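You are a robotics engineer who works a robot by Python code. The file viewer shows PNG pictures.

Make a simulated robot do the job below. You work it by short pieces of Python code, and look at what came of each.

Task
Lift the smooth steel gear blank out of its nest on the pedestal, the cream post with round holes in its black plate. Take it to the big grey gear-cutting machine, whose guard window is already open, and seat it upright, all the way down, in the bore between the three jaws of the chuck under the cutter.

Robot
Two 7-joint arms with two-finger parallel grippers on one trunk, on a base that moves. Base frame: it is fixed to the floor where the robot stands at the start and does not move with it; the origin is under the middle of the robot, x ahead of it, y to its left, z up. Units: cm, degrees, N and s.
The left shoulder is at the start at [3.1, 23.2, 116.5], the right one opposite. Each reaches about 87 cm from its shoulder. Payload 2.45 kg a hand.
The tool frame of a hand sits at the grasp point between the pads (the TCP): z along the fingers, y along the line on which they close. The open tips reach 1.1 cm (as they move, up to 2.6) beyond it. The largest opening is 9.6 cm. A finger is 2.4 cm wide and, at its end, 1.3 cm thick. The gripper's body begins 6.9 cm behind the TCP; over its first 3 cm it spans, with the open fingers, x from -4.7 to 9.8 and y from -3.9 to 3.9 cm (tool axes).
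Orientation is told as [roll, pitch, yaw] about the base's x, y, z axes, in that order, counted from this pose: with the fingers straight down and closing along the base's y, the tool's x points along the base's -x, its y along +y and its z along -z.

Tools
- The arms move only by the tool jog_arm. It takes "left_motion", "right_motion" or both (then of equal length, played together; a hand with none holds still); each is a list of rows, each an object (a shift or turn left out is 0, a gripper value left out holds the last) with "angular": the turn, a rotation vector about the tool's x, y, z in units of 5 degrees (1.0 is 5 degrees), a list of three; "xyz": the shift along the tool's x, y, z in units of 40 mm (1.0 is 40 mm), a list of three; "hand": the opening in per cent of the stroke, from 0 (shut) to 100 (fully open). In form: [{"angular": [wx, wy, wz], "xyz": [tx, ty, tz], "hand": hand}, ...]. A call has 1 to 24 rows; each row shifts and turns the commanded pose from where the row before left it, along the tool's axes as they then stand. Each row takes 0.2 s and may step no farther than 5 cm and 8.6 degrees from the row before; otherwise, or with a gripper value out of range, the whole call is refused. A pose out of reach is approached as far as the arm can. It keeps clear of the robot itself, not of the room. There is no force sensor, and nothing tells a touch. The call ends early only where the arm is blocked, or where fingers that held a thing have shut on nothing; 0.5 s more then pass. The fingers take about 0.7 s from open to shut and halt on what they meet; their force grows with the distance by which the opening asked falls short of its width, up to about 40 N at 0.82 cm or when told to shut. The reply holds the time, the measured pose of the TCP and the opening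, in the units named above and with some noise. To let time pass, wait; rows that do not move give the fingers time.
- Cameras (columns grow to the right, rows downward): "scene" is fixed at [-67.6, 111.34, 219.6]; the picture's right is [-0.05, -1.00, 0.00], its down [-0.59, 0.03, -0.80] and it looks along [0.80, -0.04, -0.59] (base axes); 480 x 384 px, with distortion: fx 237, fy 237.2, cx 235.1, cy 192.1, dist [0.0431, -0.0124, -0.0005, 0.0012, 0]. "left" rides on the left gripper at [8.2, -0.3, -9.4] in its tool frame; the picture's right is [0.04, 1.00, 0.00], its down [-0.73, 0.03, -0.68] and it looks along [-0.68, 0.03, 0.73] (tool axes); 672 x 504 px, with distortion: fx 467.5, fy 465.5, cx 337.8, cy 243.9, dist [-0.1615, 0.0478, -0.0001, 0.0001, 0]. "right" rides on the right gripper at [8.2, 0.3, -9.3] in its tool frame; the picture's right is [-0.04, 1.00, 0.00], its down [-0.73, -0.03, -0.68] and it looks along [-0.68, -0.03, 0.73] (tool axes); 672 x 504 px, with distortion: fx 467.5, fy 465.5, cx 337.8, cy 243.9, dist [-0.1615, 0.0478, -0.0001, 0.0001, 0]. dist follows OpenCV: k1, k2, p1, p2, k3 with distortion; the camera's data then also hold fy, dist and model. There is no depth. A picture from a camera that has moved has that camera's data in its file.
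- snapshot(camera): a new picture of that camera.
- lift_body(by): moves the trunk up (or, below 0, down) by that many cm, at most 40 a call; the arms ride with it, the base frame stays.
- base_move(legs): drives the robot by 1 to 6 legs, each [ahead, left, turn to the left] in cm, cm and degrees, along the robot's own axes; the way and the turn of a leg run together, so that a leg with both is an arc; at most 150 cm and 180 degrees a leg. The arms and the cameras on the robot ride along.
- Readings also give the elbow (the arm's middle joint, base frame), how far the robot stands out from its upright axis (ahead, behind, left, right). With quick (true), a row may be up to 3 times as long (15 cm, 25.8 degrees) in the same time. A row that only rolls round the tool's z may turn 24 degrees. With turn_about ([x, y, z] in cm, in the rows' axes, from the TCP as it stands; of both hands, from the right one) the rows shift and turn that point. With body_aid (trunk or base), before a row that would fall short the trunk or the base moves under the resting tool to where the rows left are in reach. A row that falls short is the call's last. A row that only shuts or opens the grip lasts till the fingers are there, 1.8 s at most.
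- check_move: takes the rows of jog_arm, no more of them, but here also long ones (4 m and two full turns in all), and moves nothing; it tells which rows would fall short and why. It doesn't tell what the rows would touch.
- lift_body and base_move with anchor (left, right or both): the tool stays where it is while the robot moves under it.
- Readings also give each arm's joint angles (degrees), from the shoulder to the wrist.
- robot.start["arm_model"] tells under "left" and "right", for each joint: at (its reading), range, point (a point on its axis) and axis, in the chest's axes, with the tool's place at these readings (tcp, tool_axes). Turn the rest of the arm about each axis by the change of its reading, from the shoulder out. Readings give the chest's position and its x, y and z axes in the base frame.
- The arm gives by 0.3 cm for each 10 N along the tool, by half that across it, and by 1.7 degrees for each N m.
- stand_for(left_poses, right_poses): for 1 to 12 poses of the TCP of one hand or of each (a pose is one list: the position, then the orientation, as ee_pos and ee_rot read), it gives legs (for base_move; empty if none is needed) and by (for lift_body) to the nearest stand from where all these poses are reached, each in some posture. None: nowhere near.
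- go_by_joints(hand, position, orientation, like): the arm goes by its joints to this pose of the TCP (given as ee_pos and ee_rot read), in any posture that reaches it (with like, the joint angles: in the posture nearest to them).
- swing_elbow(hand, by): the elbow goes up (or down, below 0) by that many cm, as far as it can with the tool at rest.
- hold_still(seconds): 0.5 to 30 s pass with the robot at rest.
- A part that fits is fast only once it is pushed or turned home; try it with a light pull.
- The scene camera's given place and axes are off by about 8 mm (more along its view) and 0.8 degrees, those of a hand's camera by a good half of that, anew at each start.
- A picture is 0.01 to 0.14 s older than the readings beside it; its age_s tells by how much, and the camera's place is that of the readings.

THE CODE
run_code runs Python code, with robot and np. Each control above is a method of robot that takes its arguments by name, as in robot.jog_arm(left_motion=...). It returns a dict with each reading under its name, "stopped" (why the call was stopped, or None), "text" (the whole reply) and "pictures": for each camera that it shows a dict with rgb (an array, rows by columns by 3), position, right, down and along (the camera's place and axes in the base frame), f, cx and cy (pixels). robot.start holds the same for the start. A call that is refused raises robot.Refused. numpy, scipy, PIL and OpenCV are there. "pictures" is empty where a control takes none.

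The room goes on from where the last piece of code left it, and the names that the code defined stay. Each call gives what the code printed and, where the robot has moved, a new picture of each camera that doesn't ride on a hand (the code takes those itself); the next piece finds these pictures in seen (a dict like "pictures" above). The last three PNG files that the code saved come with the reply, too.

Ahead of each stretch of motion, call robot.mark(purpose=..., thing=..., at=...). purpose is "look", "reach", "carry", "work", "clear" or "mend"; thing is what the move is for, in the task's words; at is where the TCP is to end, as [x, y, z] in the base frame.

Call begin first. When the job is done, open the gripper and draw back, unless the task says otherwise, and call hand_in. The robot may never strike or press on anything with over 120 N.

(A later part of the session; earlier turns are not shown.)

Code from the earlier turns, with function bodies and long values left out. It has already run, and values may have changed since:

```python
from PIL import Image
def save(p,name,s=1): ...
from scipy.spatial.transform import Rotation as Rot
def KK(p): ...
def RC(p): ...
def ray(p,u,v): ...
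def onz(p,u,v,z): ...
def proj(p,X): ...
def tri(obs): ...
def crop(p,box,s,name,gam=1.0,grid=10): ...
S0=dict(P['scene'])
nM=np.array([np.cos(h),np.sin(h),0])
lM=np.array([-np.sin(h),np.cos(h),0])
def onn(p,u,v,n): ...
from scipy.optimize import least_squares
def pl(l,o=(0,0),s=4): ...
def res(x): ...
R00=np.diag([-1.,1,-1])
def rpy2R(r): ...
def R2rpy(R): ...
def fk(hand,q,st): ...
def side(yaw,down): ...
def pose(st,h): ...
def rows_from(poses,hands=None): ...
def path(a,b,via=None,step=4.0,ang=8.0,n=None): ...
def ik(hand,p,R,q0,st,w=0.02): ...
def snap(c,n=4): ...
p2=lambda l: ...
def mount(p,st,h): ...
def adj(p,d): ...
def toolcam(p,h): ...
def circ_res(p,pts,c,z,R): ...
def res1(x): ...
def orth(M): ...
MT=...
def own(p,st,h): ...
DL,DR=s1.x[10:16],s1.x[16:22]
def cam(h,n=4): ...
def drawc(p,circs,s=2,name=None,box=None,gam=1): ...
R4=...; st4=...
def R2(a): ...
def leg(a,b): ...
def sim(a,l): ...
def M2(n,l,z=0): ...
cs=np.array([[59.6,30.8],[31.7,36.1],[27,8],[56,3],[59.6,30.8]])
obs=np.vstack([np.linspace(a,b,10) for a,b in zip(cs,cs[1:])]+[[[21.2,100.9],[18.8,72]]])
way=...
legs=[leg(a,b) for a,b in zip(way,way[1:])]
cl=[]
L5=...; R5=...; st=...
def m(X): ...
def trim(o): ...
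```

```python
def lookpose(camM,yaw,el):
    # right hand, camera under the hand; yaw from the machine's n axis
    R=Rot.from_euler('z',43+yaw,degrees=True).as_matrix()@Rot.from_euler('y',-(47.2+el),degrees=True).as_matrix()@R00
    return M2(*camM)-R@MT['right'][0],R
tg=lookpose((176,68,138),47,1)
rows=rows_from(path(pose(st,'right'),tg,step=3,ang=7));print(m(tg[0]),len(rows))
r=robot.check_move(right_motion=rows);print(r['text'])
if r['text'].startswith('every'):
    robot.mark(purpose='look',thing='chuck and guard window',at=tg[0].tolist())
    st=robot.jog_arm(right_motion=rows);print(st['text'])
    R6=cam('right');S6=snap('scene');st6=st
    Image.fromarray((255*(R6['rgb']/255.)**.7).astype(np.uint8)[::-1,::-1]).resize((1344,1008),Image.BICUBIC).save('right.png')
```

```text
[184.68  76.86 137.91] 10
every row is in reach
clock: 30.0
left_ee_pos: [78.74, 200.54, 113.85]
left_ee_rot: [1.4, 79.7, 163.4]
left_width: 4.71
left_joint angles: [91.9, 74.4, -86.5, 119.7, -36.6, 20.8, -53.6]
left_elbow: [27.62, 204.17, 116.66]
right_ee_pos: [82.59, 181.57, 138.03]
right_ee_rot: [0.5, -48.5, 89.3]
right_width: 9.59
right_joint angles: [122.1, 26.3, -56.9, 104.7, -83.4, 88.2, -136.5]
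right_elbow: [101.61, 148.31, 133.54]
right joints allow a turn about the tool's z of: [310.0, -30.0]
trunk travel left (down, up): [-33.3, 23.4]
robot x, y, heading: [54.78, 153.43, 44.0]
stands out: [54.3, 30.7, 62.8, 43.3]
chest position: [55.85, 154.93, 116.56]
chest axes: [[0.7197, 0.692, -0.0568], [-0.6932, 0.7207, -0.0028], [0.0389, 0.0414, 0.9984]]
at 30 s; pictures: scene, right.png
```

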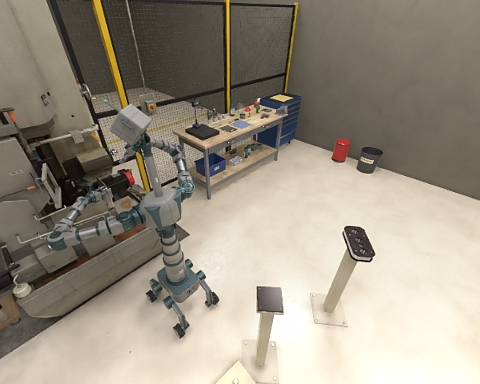

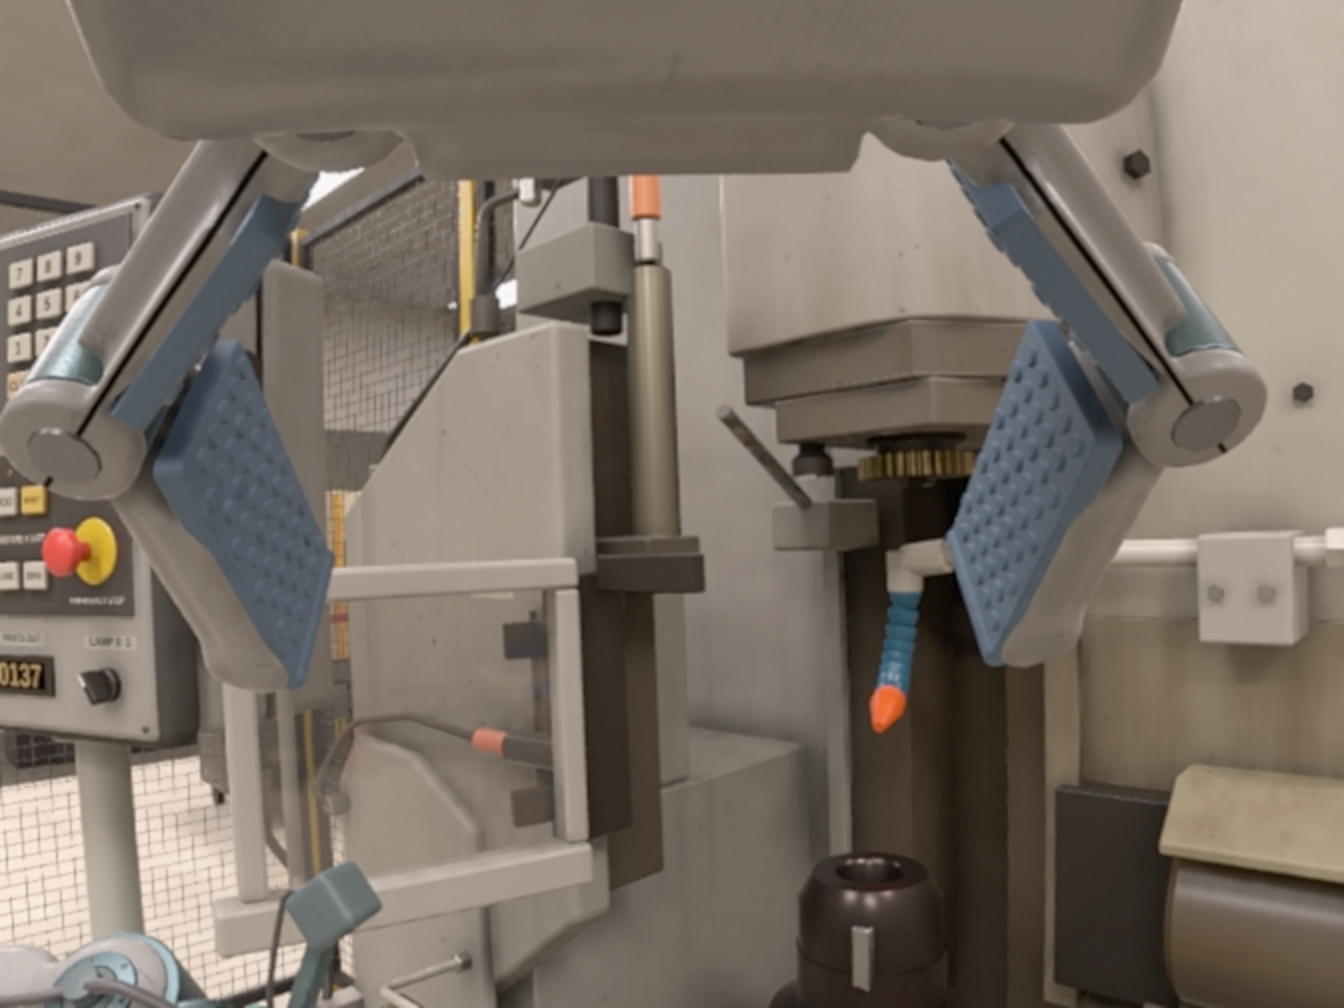

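```python
def fl(X,Y,s=2): return 671-(X/s-.5),503-(Y/s-.5)
feat=dict(chuck=((63.5,177.5),(870,868)),wNB=((58,208),(222,950)),wFT=((44.5,162.5),(572,560)),wFB=((60,186.5),(590,845)),cutter=((42,137.5),(920,465)),hose=((34,150),(905,592)),brk=((52,157),(702,555)),pink=((31,187.5),(488,740)),clamp=((77,137),(1245,590)),bolt=((72,115.5),(1303,393)),pipe=((34,214.5),(460,962)),bolt2=((48.5,93),(1136,163)),orange=((14.5,121),(647,218)))
known=[([46.71,22.83,93.35],(349.5,234.2)),([45.23,13.41,93.35],(363.5,235)),([49.87,17.5,106.1],(360,217.2)),([49.9,17.5,116.1],(363.7,207))]
def rs(d):
    S=adj(S0,d);r=list(d/[.6,.6,1.2,.6,.6,.6])
    for X,uv in known: r+=list((proj(S,X)[0]-uv)/.5)
    for k,(a,b) in feat.items():
        X,_=tri([(S,*a),(R6,*fl(*b))]);r+=list((proj(S,X)[0]-a)*2)
    for o in ([(S,125.5,203.5),(R5,345,240)],[(S,128,195.5),(R5,304,294)],[(S,129,177),(R5,248,380),(L5,135,60)]):
        X,_=tri(o);r+=list((proj(S,X)[0]-o[0][1:]))
    return r
ss=least_squares(rs,np.zeros(6),loss='soft_l1');DS=ss.x;print(DS.round(2));SA=adj(S0,DS)
for k,(a,b) in feat.items(): print(k,trim([(SA,*a),(R6,*fl(*b))]))
_,_,J=fk('left',st['left_joint angles'],st);print([m(j) for j in J[[1,3,5]]])
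print(proj(R6,J[5]),fl(110,985),proj(R6,adj(own(L5,st,'left'),DL)['position']),fl(340,905))
print('tray',[ (n,onn(SA,490/3,660/3,n),onn(SA,105/3,872/3,n)) for n in (185,190,195,200)],m(onz(SA,165,248,0)),m(onz(SA,62,317,0)))
print([ (z,m(onz(R5,217,0,z)),m(onz(R5,400,72,z)),m(onz(SA,135,226,z)), m(onz(L5,300,455,z))) for z in (55,60,65,70,75)])
crop(R6['rgb'][::-1,::-1],(380,400,500,504),8,'a.png',0.5)
crop(S6,(20,130,220,350),6,'b.png',0.8)
```

```text
[ 0.07  0.25 -1.08  0.56 -0.04  0.63]
chuck (array([237.45, 108.02, 111.26]), array([0., 0.]))
wNB (array([192.63, 122.7 , 115.06]), array([0.09, 0.09]))
wFT (array([214.9 , 115.82, 137.23]), array([0.18, 0.18]))
wFB (array([214.23, 114.64, 117.8 ]), array([0.28, 0.28]))
cutter (array([245.44, 107.43, 143.24]), array([0.46, 0.46]))
hose (array([255.27, 115.07, 131.85]), array([0.22, 0.22]))
brk (array([221.18, 110.  , 137.01]), array([0.09, 0.09]))
pink (array([216.3 , 129.04, 122.85]), array([0.02, 0.02]))
clamp (array([256.3 ,  84.21, 132.52]), array([0.11, 0.11]))
bolt (array([262.59,  80.18, 148.3 ]), array([0.16, 0.16]))
pipe (array([216.65, 135.77, 102.3 ]), array([0.16, 0.16]))
bolt2 (array([256.28,  90.34, 168.79]), array([0.39, 0.39]))
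orange (array([225.3 , 118.27, 163.37]), array([0.01, 0.01]))
[array([147.68,  98.24, 116.57]), array([159.34, 130.66, 116.49]), array([184.07, 110.68, 117.79])]
[[612.47927351 -11.86709076]] (616.5, 11.0) [[488.56398526  27.22003281]] (501.5, 51.0)
tray [(185, array([185. ,  58.5,  65.7]), array([185. , 156.5,  67.1])), (190, array([190. ,  56.3,  60.9]), array([190. , 157.4,  62.3])), (195, array([195. ,  54.2,  56. ]), array([195. , 158.3,  57.5])), (200, array([200. ,  52. ,  51.2]), array([200. , 159.2,  52.7]))] [210.61  53.06   0.  ] [208.49 158.87   0.  ]
[(55, array([197.36,  54.99,  55.  ]), array([208.45,  80.1 ,  55.  ]), array([208.06,  77.18,  55.  ]), array([200.17,  88.6 ,  55.  ])), (60, array([196.21,  56.27,  60.  ]), array([206.47,  79.49,  60.  ]), array([202.54,  78.73,  60.  ]), array([199.51,  89.43,  60.  ])), (65, array([195.07,  57.55,  65.  ]), array([204.48,  78.88,  65.  ]), array([197.01,  80.27,  65.  ]), array([198.85,  90.27,  65.  ])), (70, array([193.92,  58.83,  70.  ]), array([202.5 ,  78.26,  70.  ]), array([191.49,  81.82,  70.  ]), array([198.19,  91.11,  70.  ])), (75, array([192.78,  60.11,  75.  ]), array([200.52,  77.65,  75.  ]), array([185.97,  83.36,  75.  ]), array([197.53,  91.95,  75.  ]))]
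at 30 s; pictures: a.png, b.png
```

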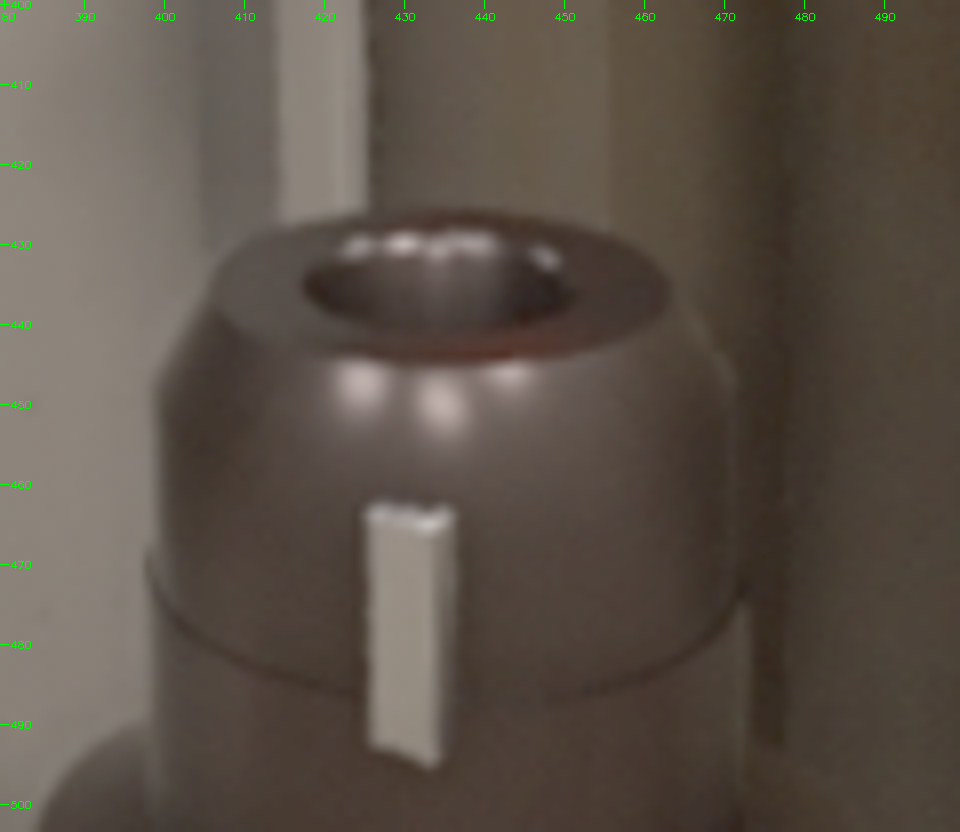

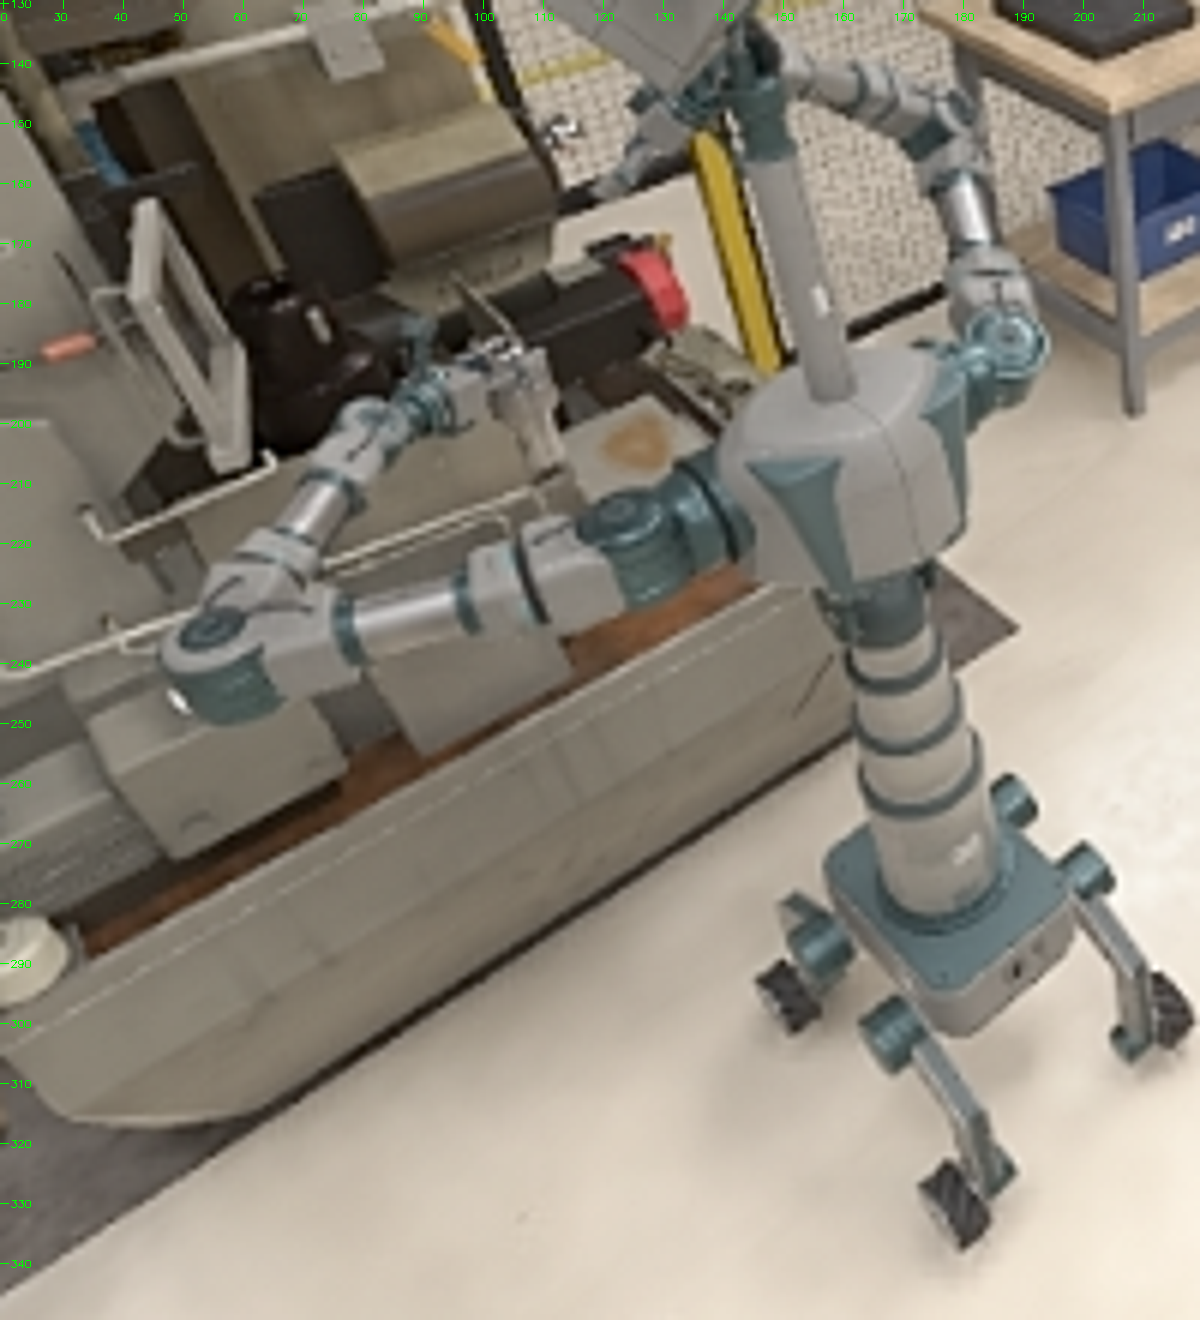

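```python
crop(L5,(300,420,400,470),10,'a.png',0.8)
crop(R6['rgb'][::-1,::-1],(260,130,520,470),4,'b.png',0.6,20)
print([(z,m(onz(L5,358,452,z))) for z in (55,60,65)])
t,R=pose(st,'left')
tg=(M2(204,97,129),side(43+10,10.2))
ps=path((t,R),tg,via=M2(197,94,126),step=2.5,ang=5)
q=np.array(st['left_joint angles'])
for p_,R_ in ps[1:]:
    q,e_=ik('left',p_,R_,q,st,.005);J=fk('left',q,st)[2];print(q.round(0),round(e_,2),m(J[3]),m(J[5]))
print(robot.check_move(left_motion=rows_from(ps))['text'])
off=M2(12,-11)
ps2=path(tg,(M2(237.5,108,128)-off,side(43+27,10.2)),step=6)
ps2+=[(ps2[-1][0]-[0,0,z],ps2[-1][1]) for z in (5,10)]
print(robot.check_move(left_motion=rows_from(ps+ps2[1:]))['text'])
for p_,R_ in ps2[1:]:
    q,e_=ik('left',p_,R_,q,st,.005);J=fk('left',q,st)[2];print(q.round(0),round(e_,2),m(J[3]+off),m(J[5]+off))
```

```text
[(55, array([193.37,  84.15,  55.  ])), (60, array([193.21,  85.31,  60.  ])), (65, array([193.05,  86.47,  65.  ]))]
[100.  74. -94. 121. -47.  16. -41.] 0.01 [159.26 130.66 117.9 ] [183.45 110.02 119.12]
[ 114.   74. -106.  123.  -63.   11.  -20.] 0.02 [158.96 130.61 120.08] [182.51 109.2  120.61]
[ 114.   74. -103.  125.  -95.   13.   14.] 0.03 [159.02 130.56 120.31] [181.69 108.3  122.04]
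[ 110.   73.  -97.  127. -114.   19.   34.] 0.01 [159.43 130.45 120.01] [180.99 107.28 123.38]
[ 109.   72.  -92.  128. -124.   25.   46.] 0.0 [160.05 130.21 120.09] [180.45 106.2  124.63]
[ 109.   71.  -90.  128. -130.   31.   54.] 0.0 [160.84 129.85 120.41] [180.05 105.06 125.8 ]
[ 109.   69.  -88.  129. -134.   38.   60.] 0.0 [161.77 129.38 120.89] [179.8  103.86 126.89]
[ 110.   67.  -87.  128. -137.   44.   64.] 0.0 [162.82 128.8  121.48] [179.72 102.61 127.89]
[ 111.   64.  -87.  128. -139.   50.   67.] 0.0 [163.94 128.1  122.15] [179.81 101.33 128.82]
[ 112.   62.  -86.  127. -141.   57.   70.] 0.0 [165.12 127.28 122.87] [180.07 100.02 129.66]
[ 113.   59.  -86.  126. -142.   62.   72.] 0.0 [166.31 126.35 123.62] [180.5   98.69 130.42]
[ 114.   56.  -87.  124. -143.   68.   74.] 0.0 [167.49 125.33 124.37] [181.1   97.36 131.1 ]
[ 114.   53.  -87.  122. -144.   73.   76.] 0.0 [168.65 124.22 125.1 ] [181.88  96.04 131.7 ]
[ 115.   50.  -88.  119. -145.   78.   78.] 0.0 [169.76 123.03 125.78] [182.84  94.74 132.22]
[ 116.   47.  -88.  116. -146.   82.   79.] 0.0 [170.84 121.77 126.41] [183.98  93.47 132.65]
every row is in reach
every row is in reach
[ 114.   48.  -89.  109. -148.   77.   77.] 0.0 [182.74 111.16 125.69] [199.76  85.15 132.49]
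[ 113.   48.  -90.  101. -149.   72.   74.] 0.0 [183.04 111.06 125.18] [203.59  87.84 132.32]
[ 112.   47.  -91.   92. -150.   67.   72.] 0.0 [183.75 110.46 124.83] [207.47  90.55 132.15]
[ 111.   44.  -92.   81. -150.   62.   70.] 0.0 [184.91 109.29 124.6 ] [211.4   93.27 131.99]
[ 109.   40.  -92.   67. -150.   56.   67.] 0.0 [186.55 107.32 124.45] [215.37  96.01 131.82]
[ 108.   33.  -92.   49. -148.   48.   62.] 0.0 [188.84 103.88 124.32] [219.38  98.77 131.65]
[ 104.   36.  -93.   54. -153.   48.   69.] 0.0 [188.57 105.21 121.99] [219.39  98.77 126.66]
[ 100.   37.  -94.   57. -159.   47.   76.] 0.0 [188.45 105.95 119.68] [219.39  98.77 121.66]
at 30 s; pictures: scene, a.png, b.png
```

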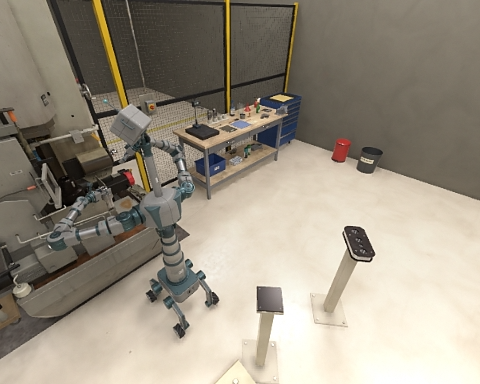

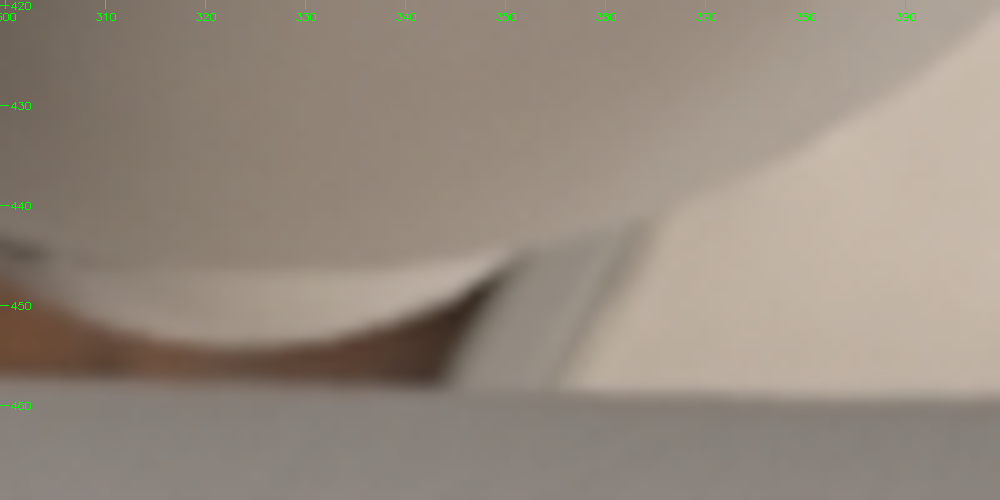

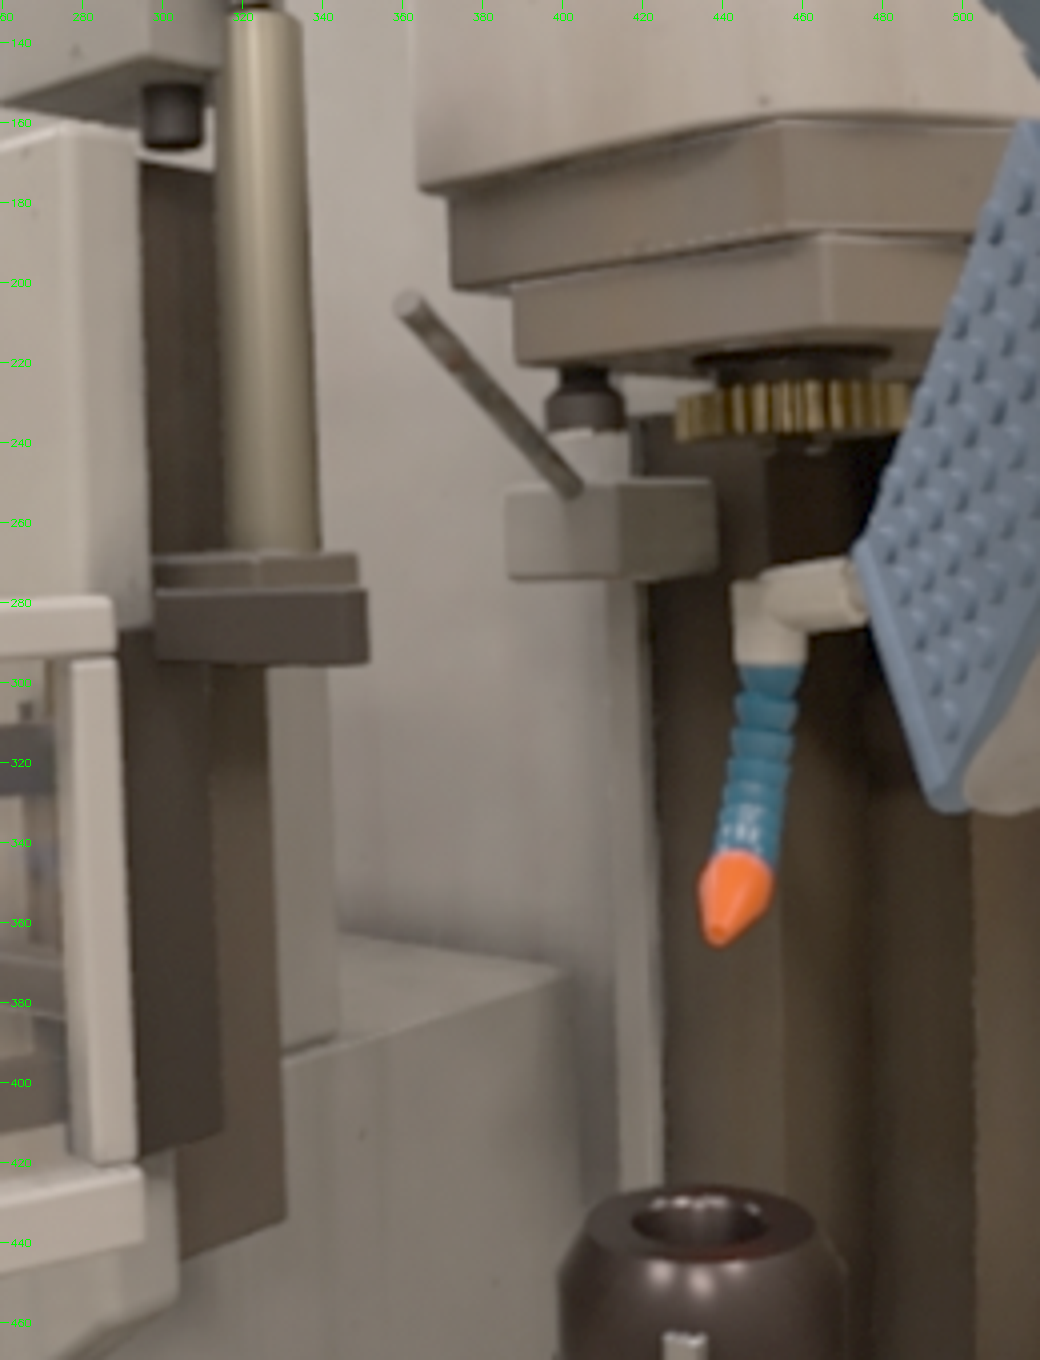

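```python
t,R=pose(st,'left')
tg=(M2(204,97,129),side(43+10,10.2))
pp=path((t,R),tg,via=M2(196,93,128),n=16)
rv=Rot.from_matrix(R.T@tg[1]).as_rotvec()
ps=[(p_[0],R@Rot.from_rotvec(rv*(3*u*u-2*u**3)).as_matrix()) for p_,u in zip(pp,np.linspace(0,1,17))]
rows=rows_from(ps)
r=robot.check_move(left_motion=rows);print(r['text'])
if r['text'].startswith('every'):
    robot.mark(purpose='carry',thing='gear blank',at=M2(217,87,129).tolist())
    st=robot.jog_arm(left_motion=rows);print(st['text'])
    L7=cam('left');R7=cam('right');st7=st
    print(m(pose(st,'left')[0]),m(np.array(st['left_elbow'])))
    def showR(p,name='right.png',g=.7): Image.fromarray((255*(p['rgb']/255.)**g).astype(np.uint8)[::-1,::-1]).resize((1344,1008),Image.BICUBIC).save(name)
    def showL(p,name='left.png',g=.7): Image.fromarray((255*(p['rgb']/255.)**g).astype(np.uint8)).resize((1344,1008),Image.BICUBIC).save(name)
    showL(L7);showR(R7)
```

```text
every row is in reach
clock: 33.7
left_ee_pos: [83.2, 210.26, 128.94]
left_ee_rot: [-0.7, 79.7, -127.6]
left_width: 4.71
left_joint angles: [127.2, 46.9, -101.0, 117.2, -142.2, 78.3, 85.2]
left_elbow: [40.78, 203.79, 130.35]
right_ee_pos: [82.58, 181.73, 138.05]
right_ee_rot: [0.5, -48.3, 89.4]
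right_width: 9.59
right_joint angles: [123.1, 26.6, -57.8, 104.5, -82.7, 87.5, -136.6]
right_elbow: [101.4, 148.07, 133.97]
left joints allow a turn about the tool's z of: [280.0, -120.0]
trunk travel left (down, up): [-33.3, 23.4]
robot x, y, heading: [54.78, 153.43, 44.0]
stands out: [62.8, 30.7, 53.5, 43.4]
chest position: [56.07, 155.0, 116.57]
chest axes: [[0.7196, 0.6919, -0.0586], [-0.6932, 0.7207, -0.0024], [0.0406, 0.0424, 0.9983]]
[204.25  97.03 128.94] [168.81 121.23 130.35]
at 34 s; pictures: scene, left.png, right.png
```

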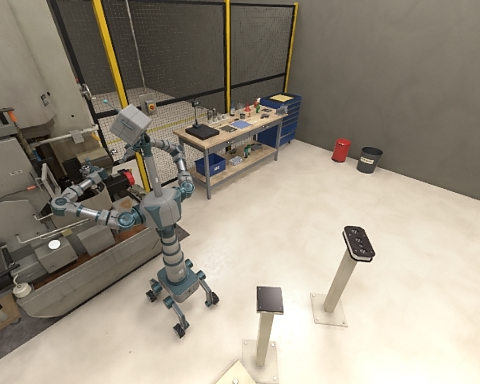

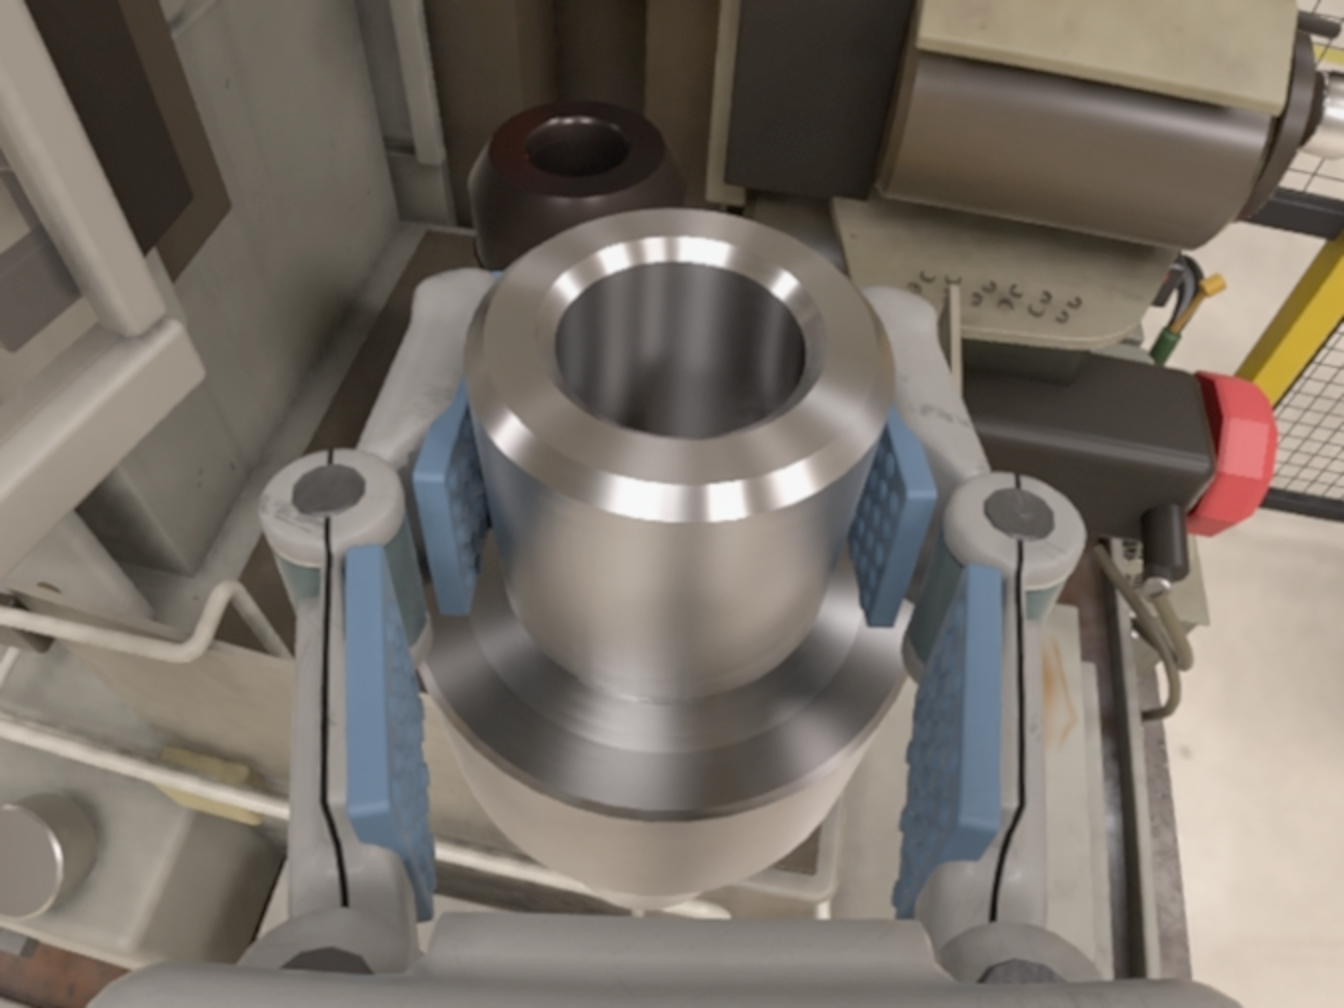

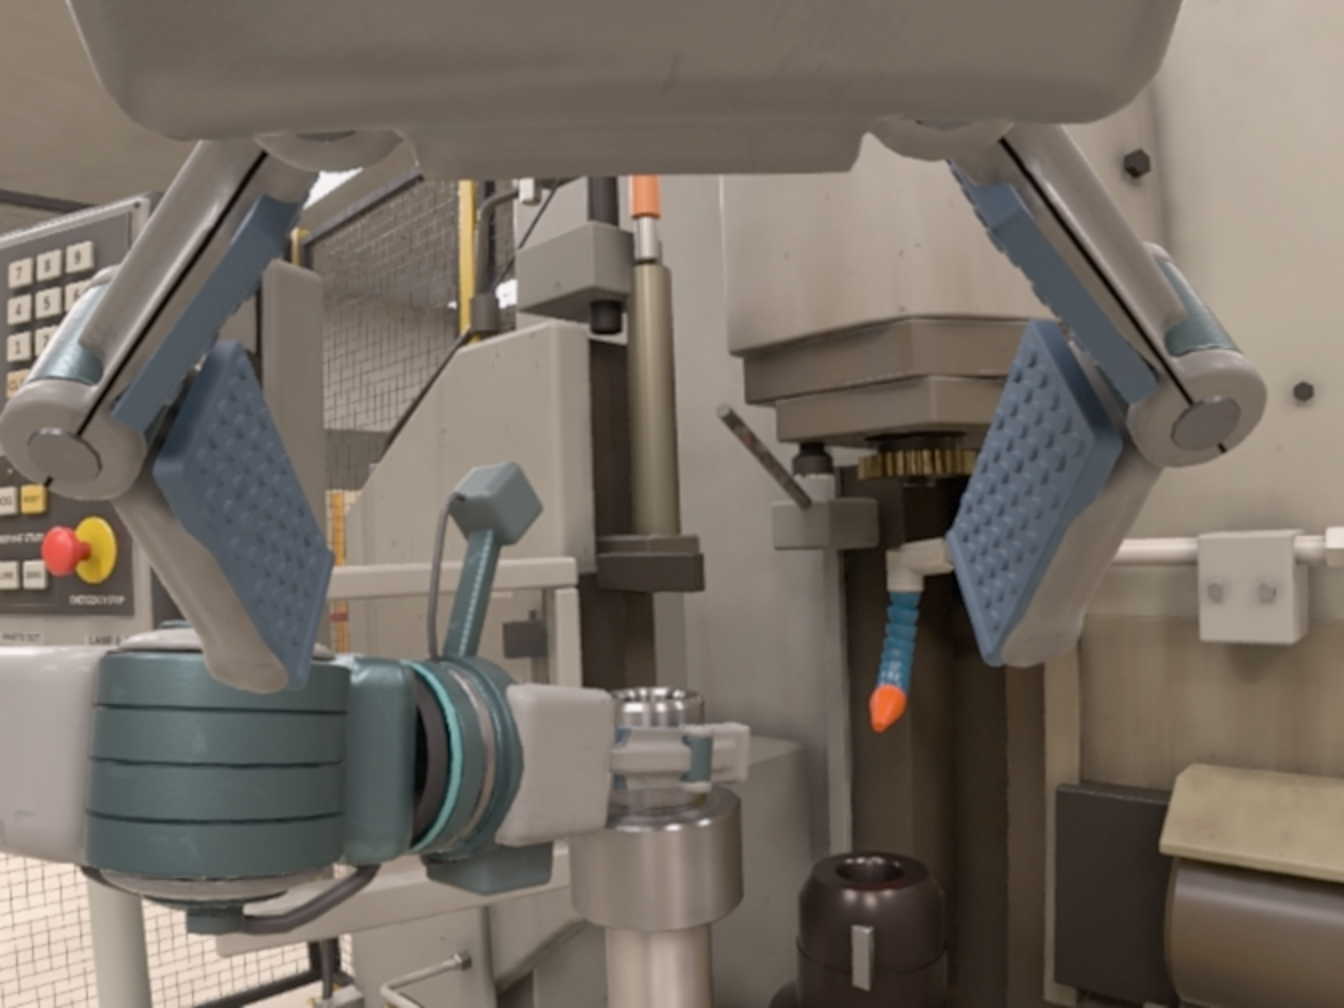

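```python
print('chuck',trim([(L7,*p2([(578,147)])[0]),(R7,*fl(869.5,870))]))
print('win',trim([(L7,*p2([(178,322)])[0]),(R6,*fl(590,845))]))
print('colm',trim([(L7,*p2([(231,206)])[0]),(R6,*fl(663,868))]),trim([(L7,*p2([(191,197)])[0]),(R6,*fl(631,826))]))
print('box',trim([(L7,*p2([(727,183)])[0]),(R7,*fl(1054,975))]),trim([(L7,*p2([(918,45)])[0]),(R7,*fl(1160,848))]))
t,R=pose(st,'left')
im=drawc(R7,[(t+[0,0,1.95],2.39),(t+[0,0,-2.6],3.87),(t+[0,0,-6.85],3.87)],4,box=(220,0,440,200),gam=.7);Image.fromarray(im[::-1,::-1]).save('a.png')
crop(L7,(225,35,350,125),9,'b.png',0.5)
```

```text
chuck (array([236.9 , 107.69, 111.35]), array([0.22, 0.22]))
win (array([214.99, 115.15, 117.81]), array([0.16, 0.16]))
colm (array([231.16, 124.95, 109.4 ]), array([0.22, 0.22])) (array([223.37, 120.22, 116.09]), array([0.21, 0.21]))
box (array([260.4 , 102.23,  94.48]), array([0.13, 0.13])) (array([253.79,  90.54, 111.32]), array([0.12, 0.12]))
at 34 s; pictures: a.png, b.png
```

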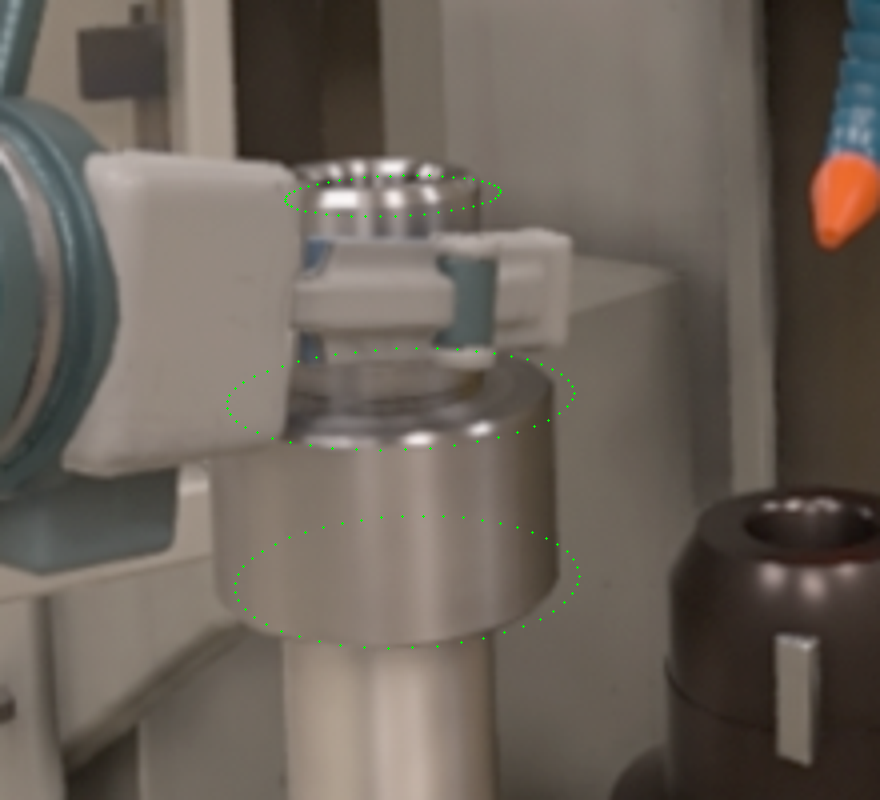

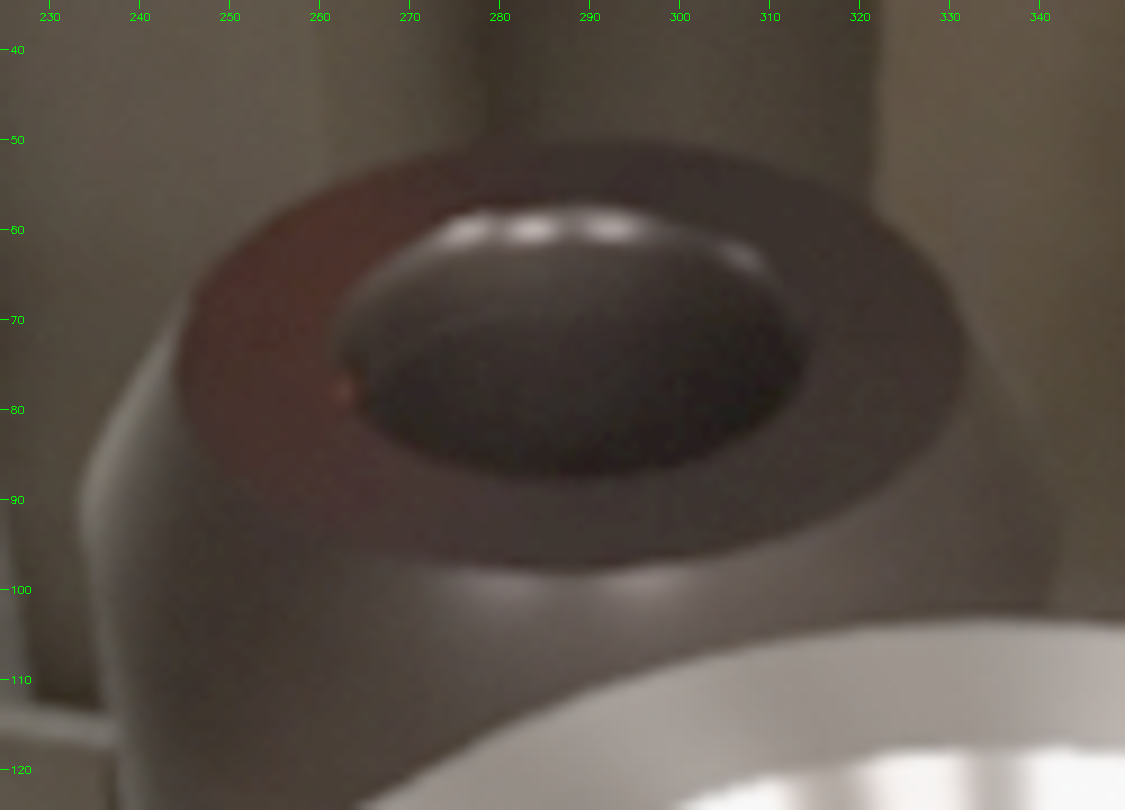

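```python
robot.mark(purpose='carry',thing='gear blank',at=M2(217,86,129).tolist())
st=robot.base_move(legs=[[12.8,-11.2,0]]);print(st['text'])
L8=cam('left',8);R8=cam('right',8);st8=st
print(m(pose(st,'left')[0]),m(np.array(st['left_elbow'])),m(np.r_[st['robot x, y, heading'][:2],0]))
showL(L8);showR(R8)
```

```text
clock: 35.8
left_ee_pos: [100.4, 210.73, 128.95]
left_ee_rot: [-1.0, 79.6, -128.1]
left_width: 4.71
left_joint angles: [127.2, 46.7, -101.0, 117.1, -142.2, 78.4, 85.3]
left_elbow: [57.53, 204.76, 130.27]
right_ee_pos: [99.9, 182.27, 137.92]
right_ee_rot: [0.4, -48.3, 89.8]
right_width: 9.59
right_joint angles: [122.9, 26.7, -57.7, 104.5, -82.5, 87.5, -137.1]
right_elbow: [118.53, 148.85, 133.7]
trunk travel left (down, up): [-33.3, 23.4]
robot x, y, heading: [72.39, 153.65, 43.9]
stands out: [62.8, 31.1, 53.3, 43.7]
chest position: [73.27, 155.52, 116.42]
chest axes: [[0.719, 0.6925, -0.0587], [-0.6938, 0.7202, -0.0014], [0.0413, 0.0417, 0.9983]]
[217.15  85.65 128.95] [181.72 110.52 130.27] [157.73  63.     0.  ]
at 36 s; pictures: scene, left.png, right.png
```

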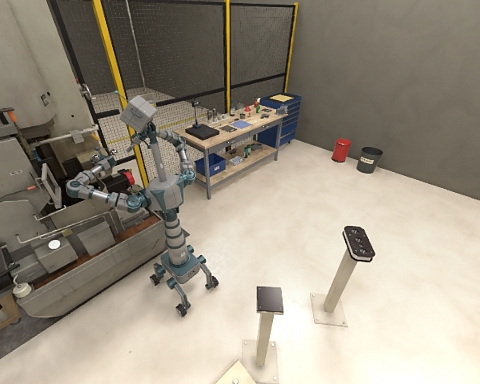

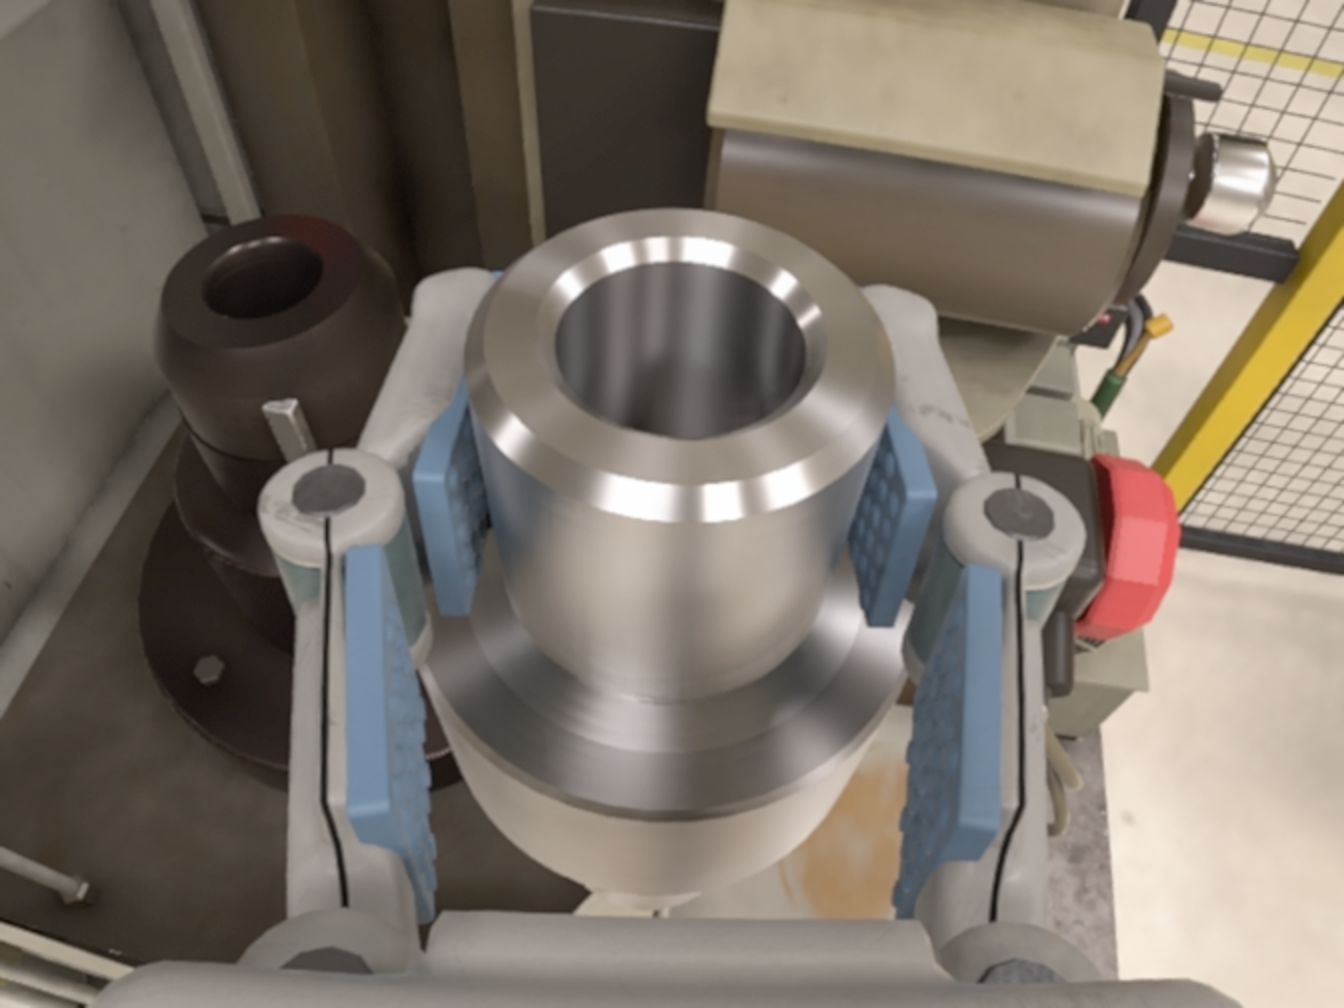

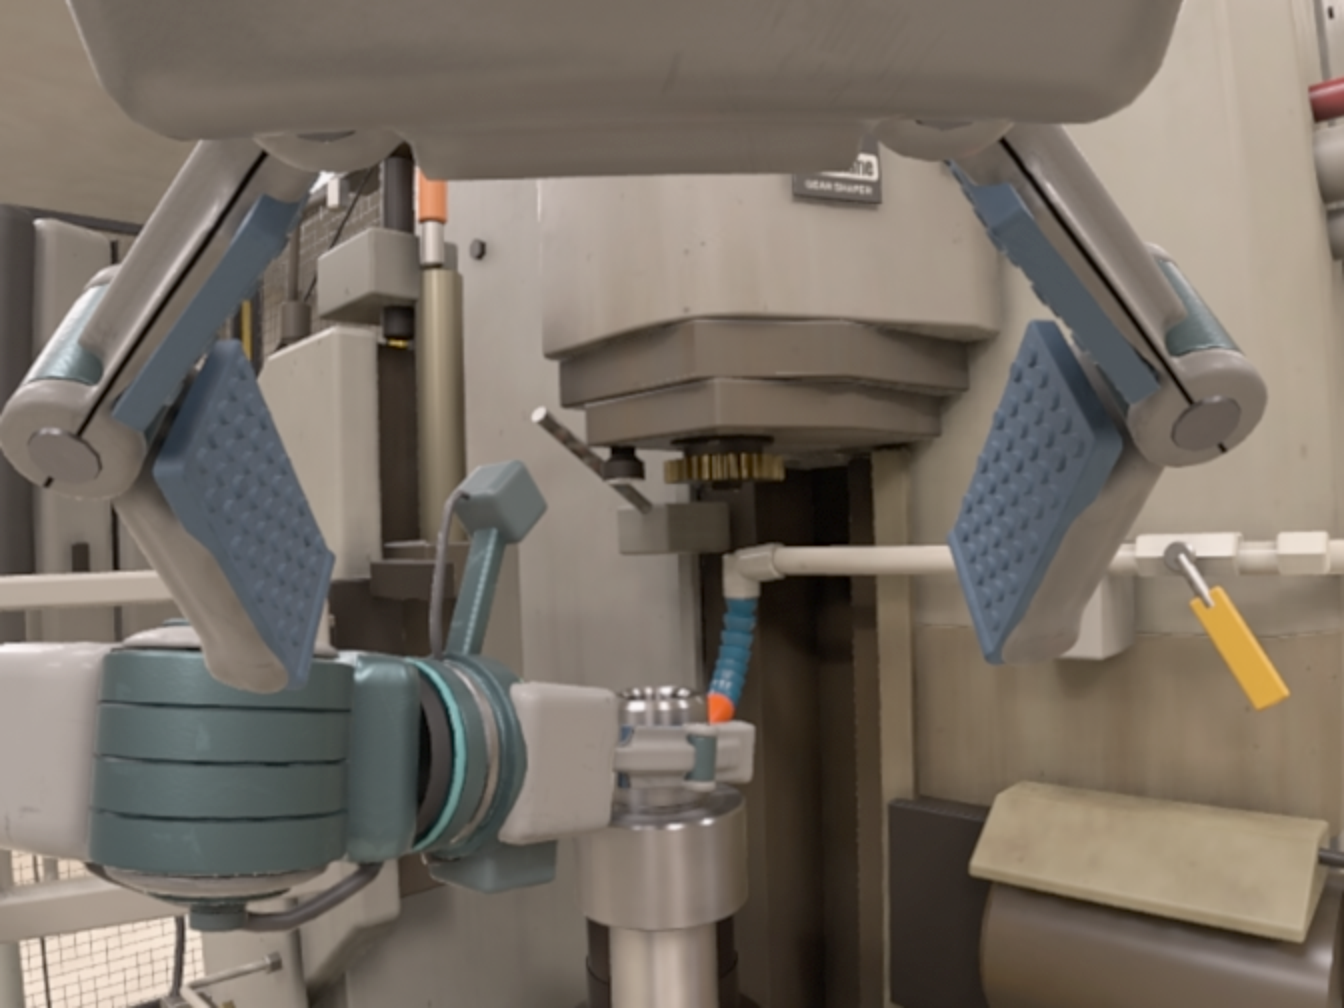

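```python
for k,(a,b) in dict(lever=((724,411),(540,415)),block=((930,423),(717,427)),blockL=((777,441),(588,444)),cutter=((920,465),(724,467)),nozzle=((888,690),(722,697)),hosetop=((905,592),(741,598)),brk=((598,555),(370,562)),orange=((647,218),(432,222)),up=((908,317),(698,317))).items():
    print(k,trim([(R7,*fl(*a)),(R8,*fl(*b))]))
print('chuck',trim([(L7,*p2([(578,147)])[0]),(L8,*p2([(263,278)])[0])]))
o,d=ray(R7,*fl(880,730));print([m(o+d*k) for k in (80,84,88,92)])
o,d=ray(R7,*fl(704,590));print([m(o+d*k) for k in (60,64,68,72)])
o,d=ray(R8,*fl(520,460));k=(L8['position']-o)@d;print('camtop',m(o+k*d))
crop(L8,(70,95,210,215),8,'b.png',0.5)
```

```text
lever (array([240.07, 124.37, 149.53]), array([0., 0.]))
block (array([241.76, 104.15, 146.4 ]), array([0.02, 0.02]))
blockL (array([241.67, 119.57, 146.42]), array([0.05, 0.05]))
cutter (array([246.76, 108.08, 143.59]), array([0.1, 0.1]))
nozzle (array([256.6 , 118.26, 121.74]), array([0.06, 0.06]))
hosetop (array([258.85, 117.31, 131.5 ]), array([0.02, 0.02]))
brk (array([220.74, 120.25, 136.98]), array([0.04, 0.04]))
orange (array([226.04, 119.2 , 163.52]), array([0.03, 0.03]))
up (array([241.52, 105.48, 155.18]), array([0.03, 0.03]))
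chuck (array([237.97, 107.85, 110.81]), array([0.07, 0.07]))
[array([241.34, 109.52, 121.44]), array([244.63, 111.63, 120.58]), array([247.91, 113.74, 119.72]), array([251.2 , 115.86, 118.86])]
[array([219.29, 108.25, 134.75]), array([222.2 , 110.98, 134.49]), array([225.11, 113.71, 134.23]), array([228.02, 116.44, 133.97])]
camtop [209.21  84.52 141.38]
at 36 s; pictures: b.png
```

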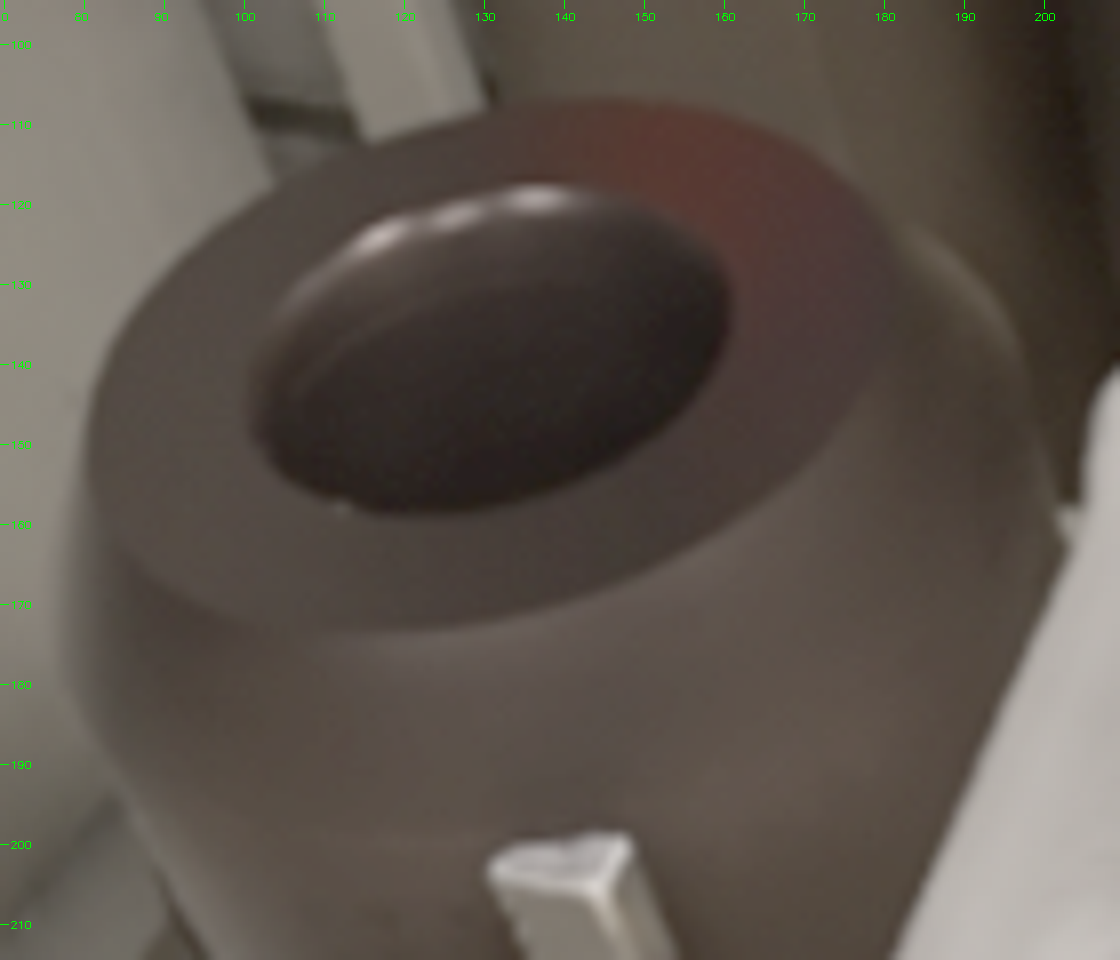

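```python
t4,R4t=pose(st4,'left')
aa=np.linspace(0,2*np.pi,100)
for dz in (14,14.5,15,15.5,16):
    U=proj(R4,np.c_[49.9+2.5*np.cos(aa),17.65+2.5*np.sin(aa),[t4[2]-dz]*100]);print(dz,U[U[:,0].argmin()].round(1))
crop(R4,(610,50,672,180),7,'a.png',0.6)
tgL=(M2(237.5,107.7,128.3),side(43+27,10.2))
tgR=lookpose((215,61,122),64,-5)
n=14
def ease(a,b,n,via=None):
    ps=path(a,b,via=via,n=400);u=np.linspace(0,1,n+1);u=.35*u+.65*(3*u*u-2*u**3)
    return [ps[int(round(k*400))] for k in u]
rl=rows_from(ease(pose(st,'left'),tgL,n,via=M2(229,96,129.2)));rr=rows_from(ease(pose(st,'right'),tgR,n))
print(robot.check_move(left_motion=rl,right_motion=rr)['text'],m(tgR[0]))
```

```text
14 [679.3 159.6]
14.5 [674.8 154.9]
15 [670.3 150.4]
15.5 [666. 146.]
16 [661.7 139.6]
right hand would fall short: row 10, 11, 12, 13, 14 (row 10: joint 7 at its end (1 is at the shoulder); short by 0.7 cm and 1.0 degrees; another posture of the arm reaches the last pose; with body_aid the robot looks for a place from which the rows are in reach) [220.67  71.94 120.62]
at 36 s; pictures: scene, a.png
```

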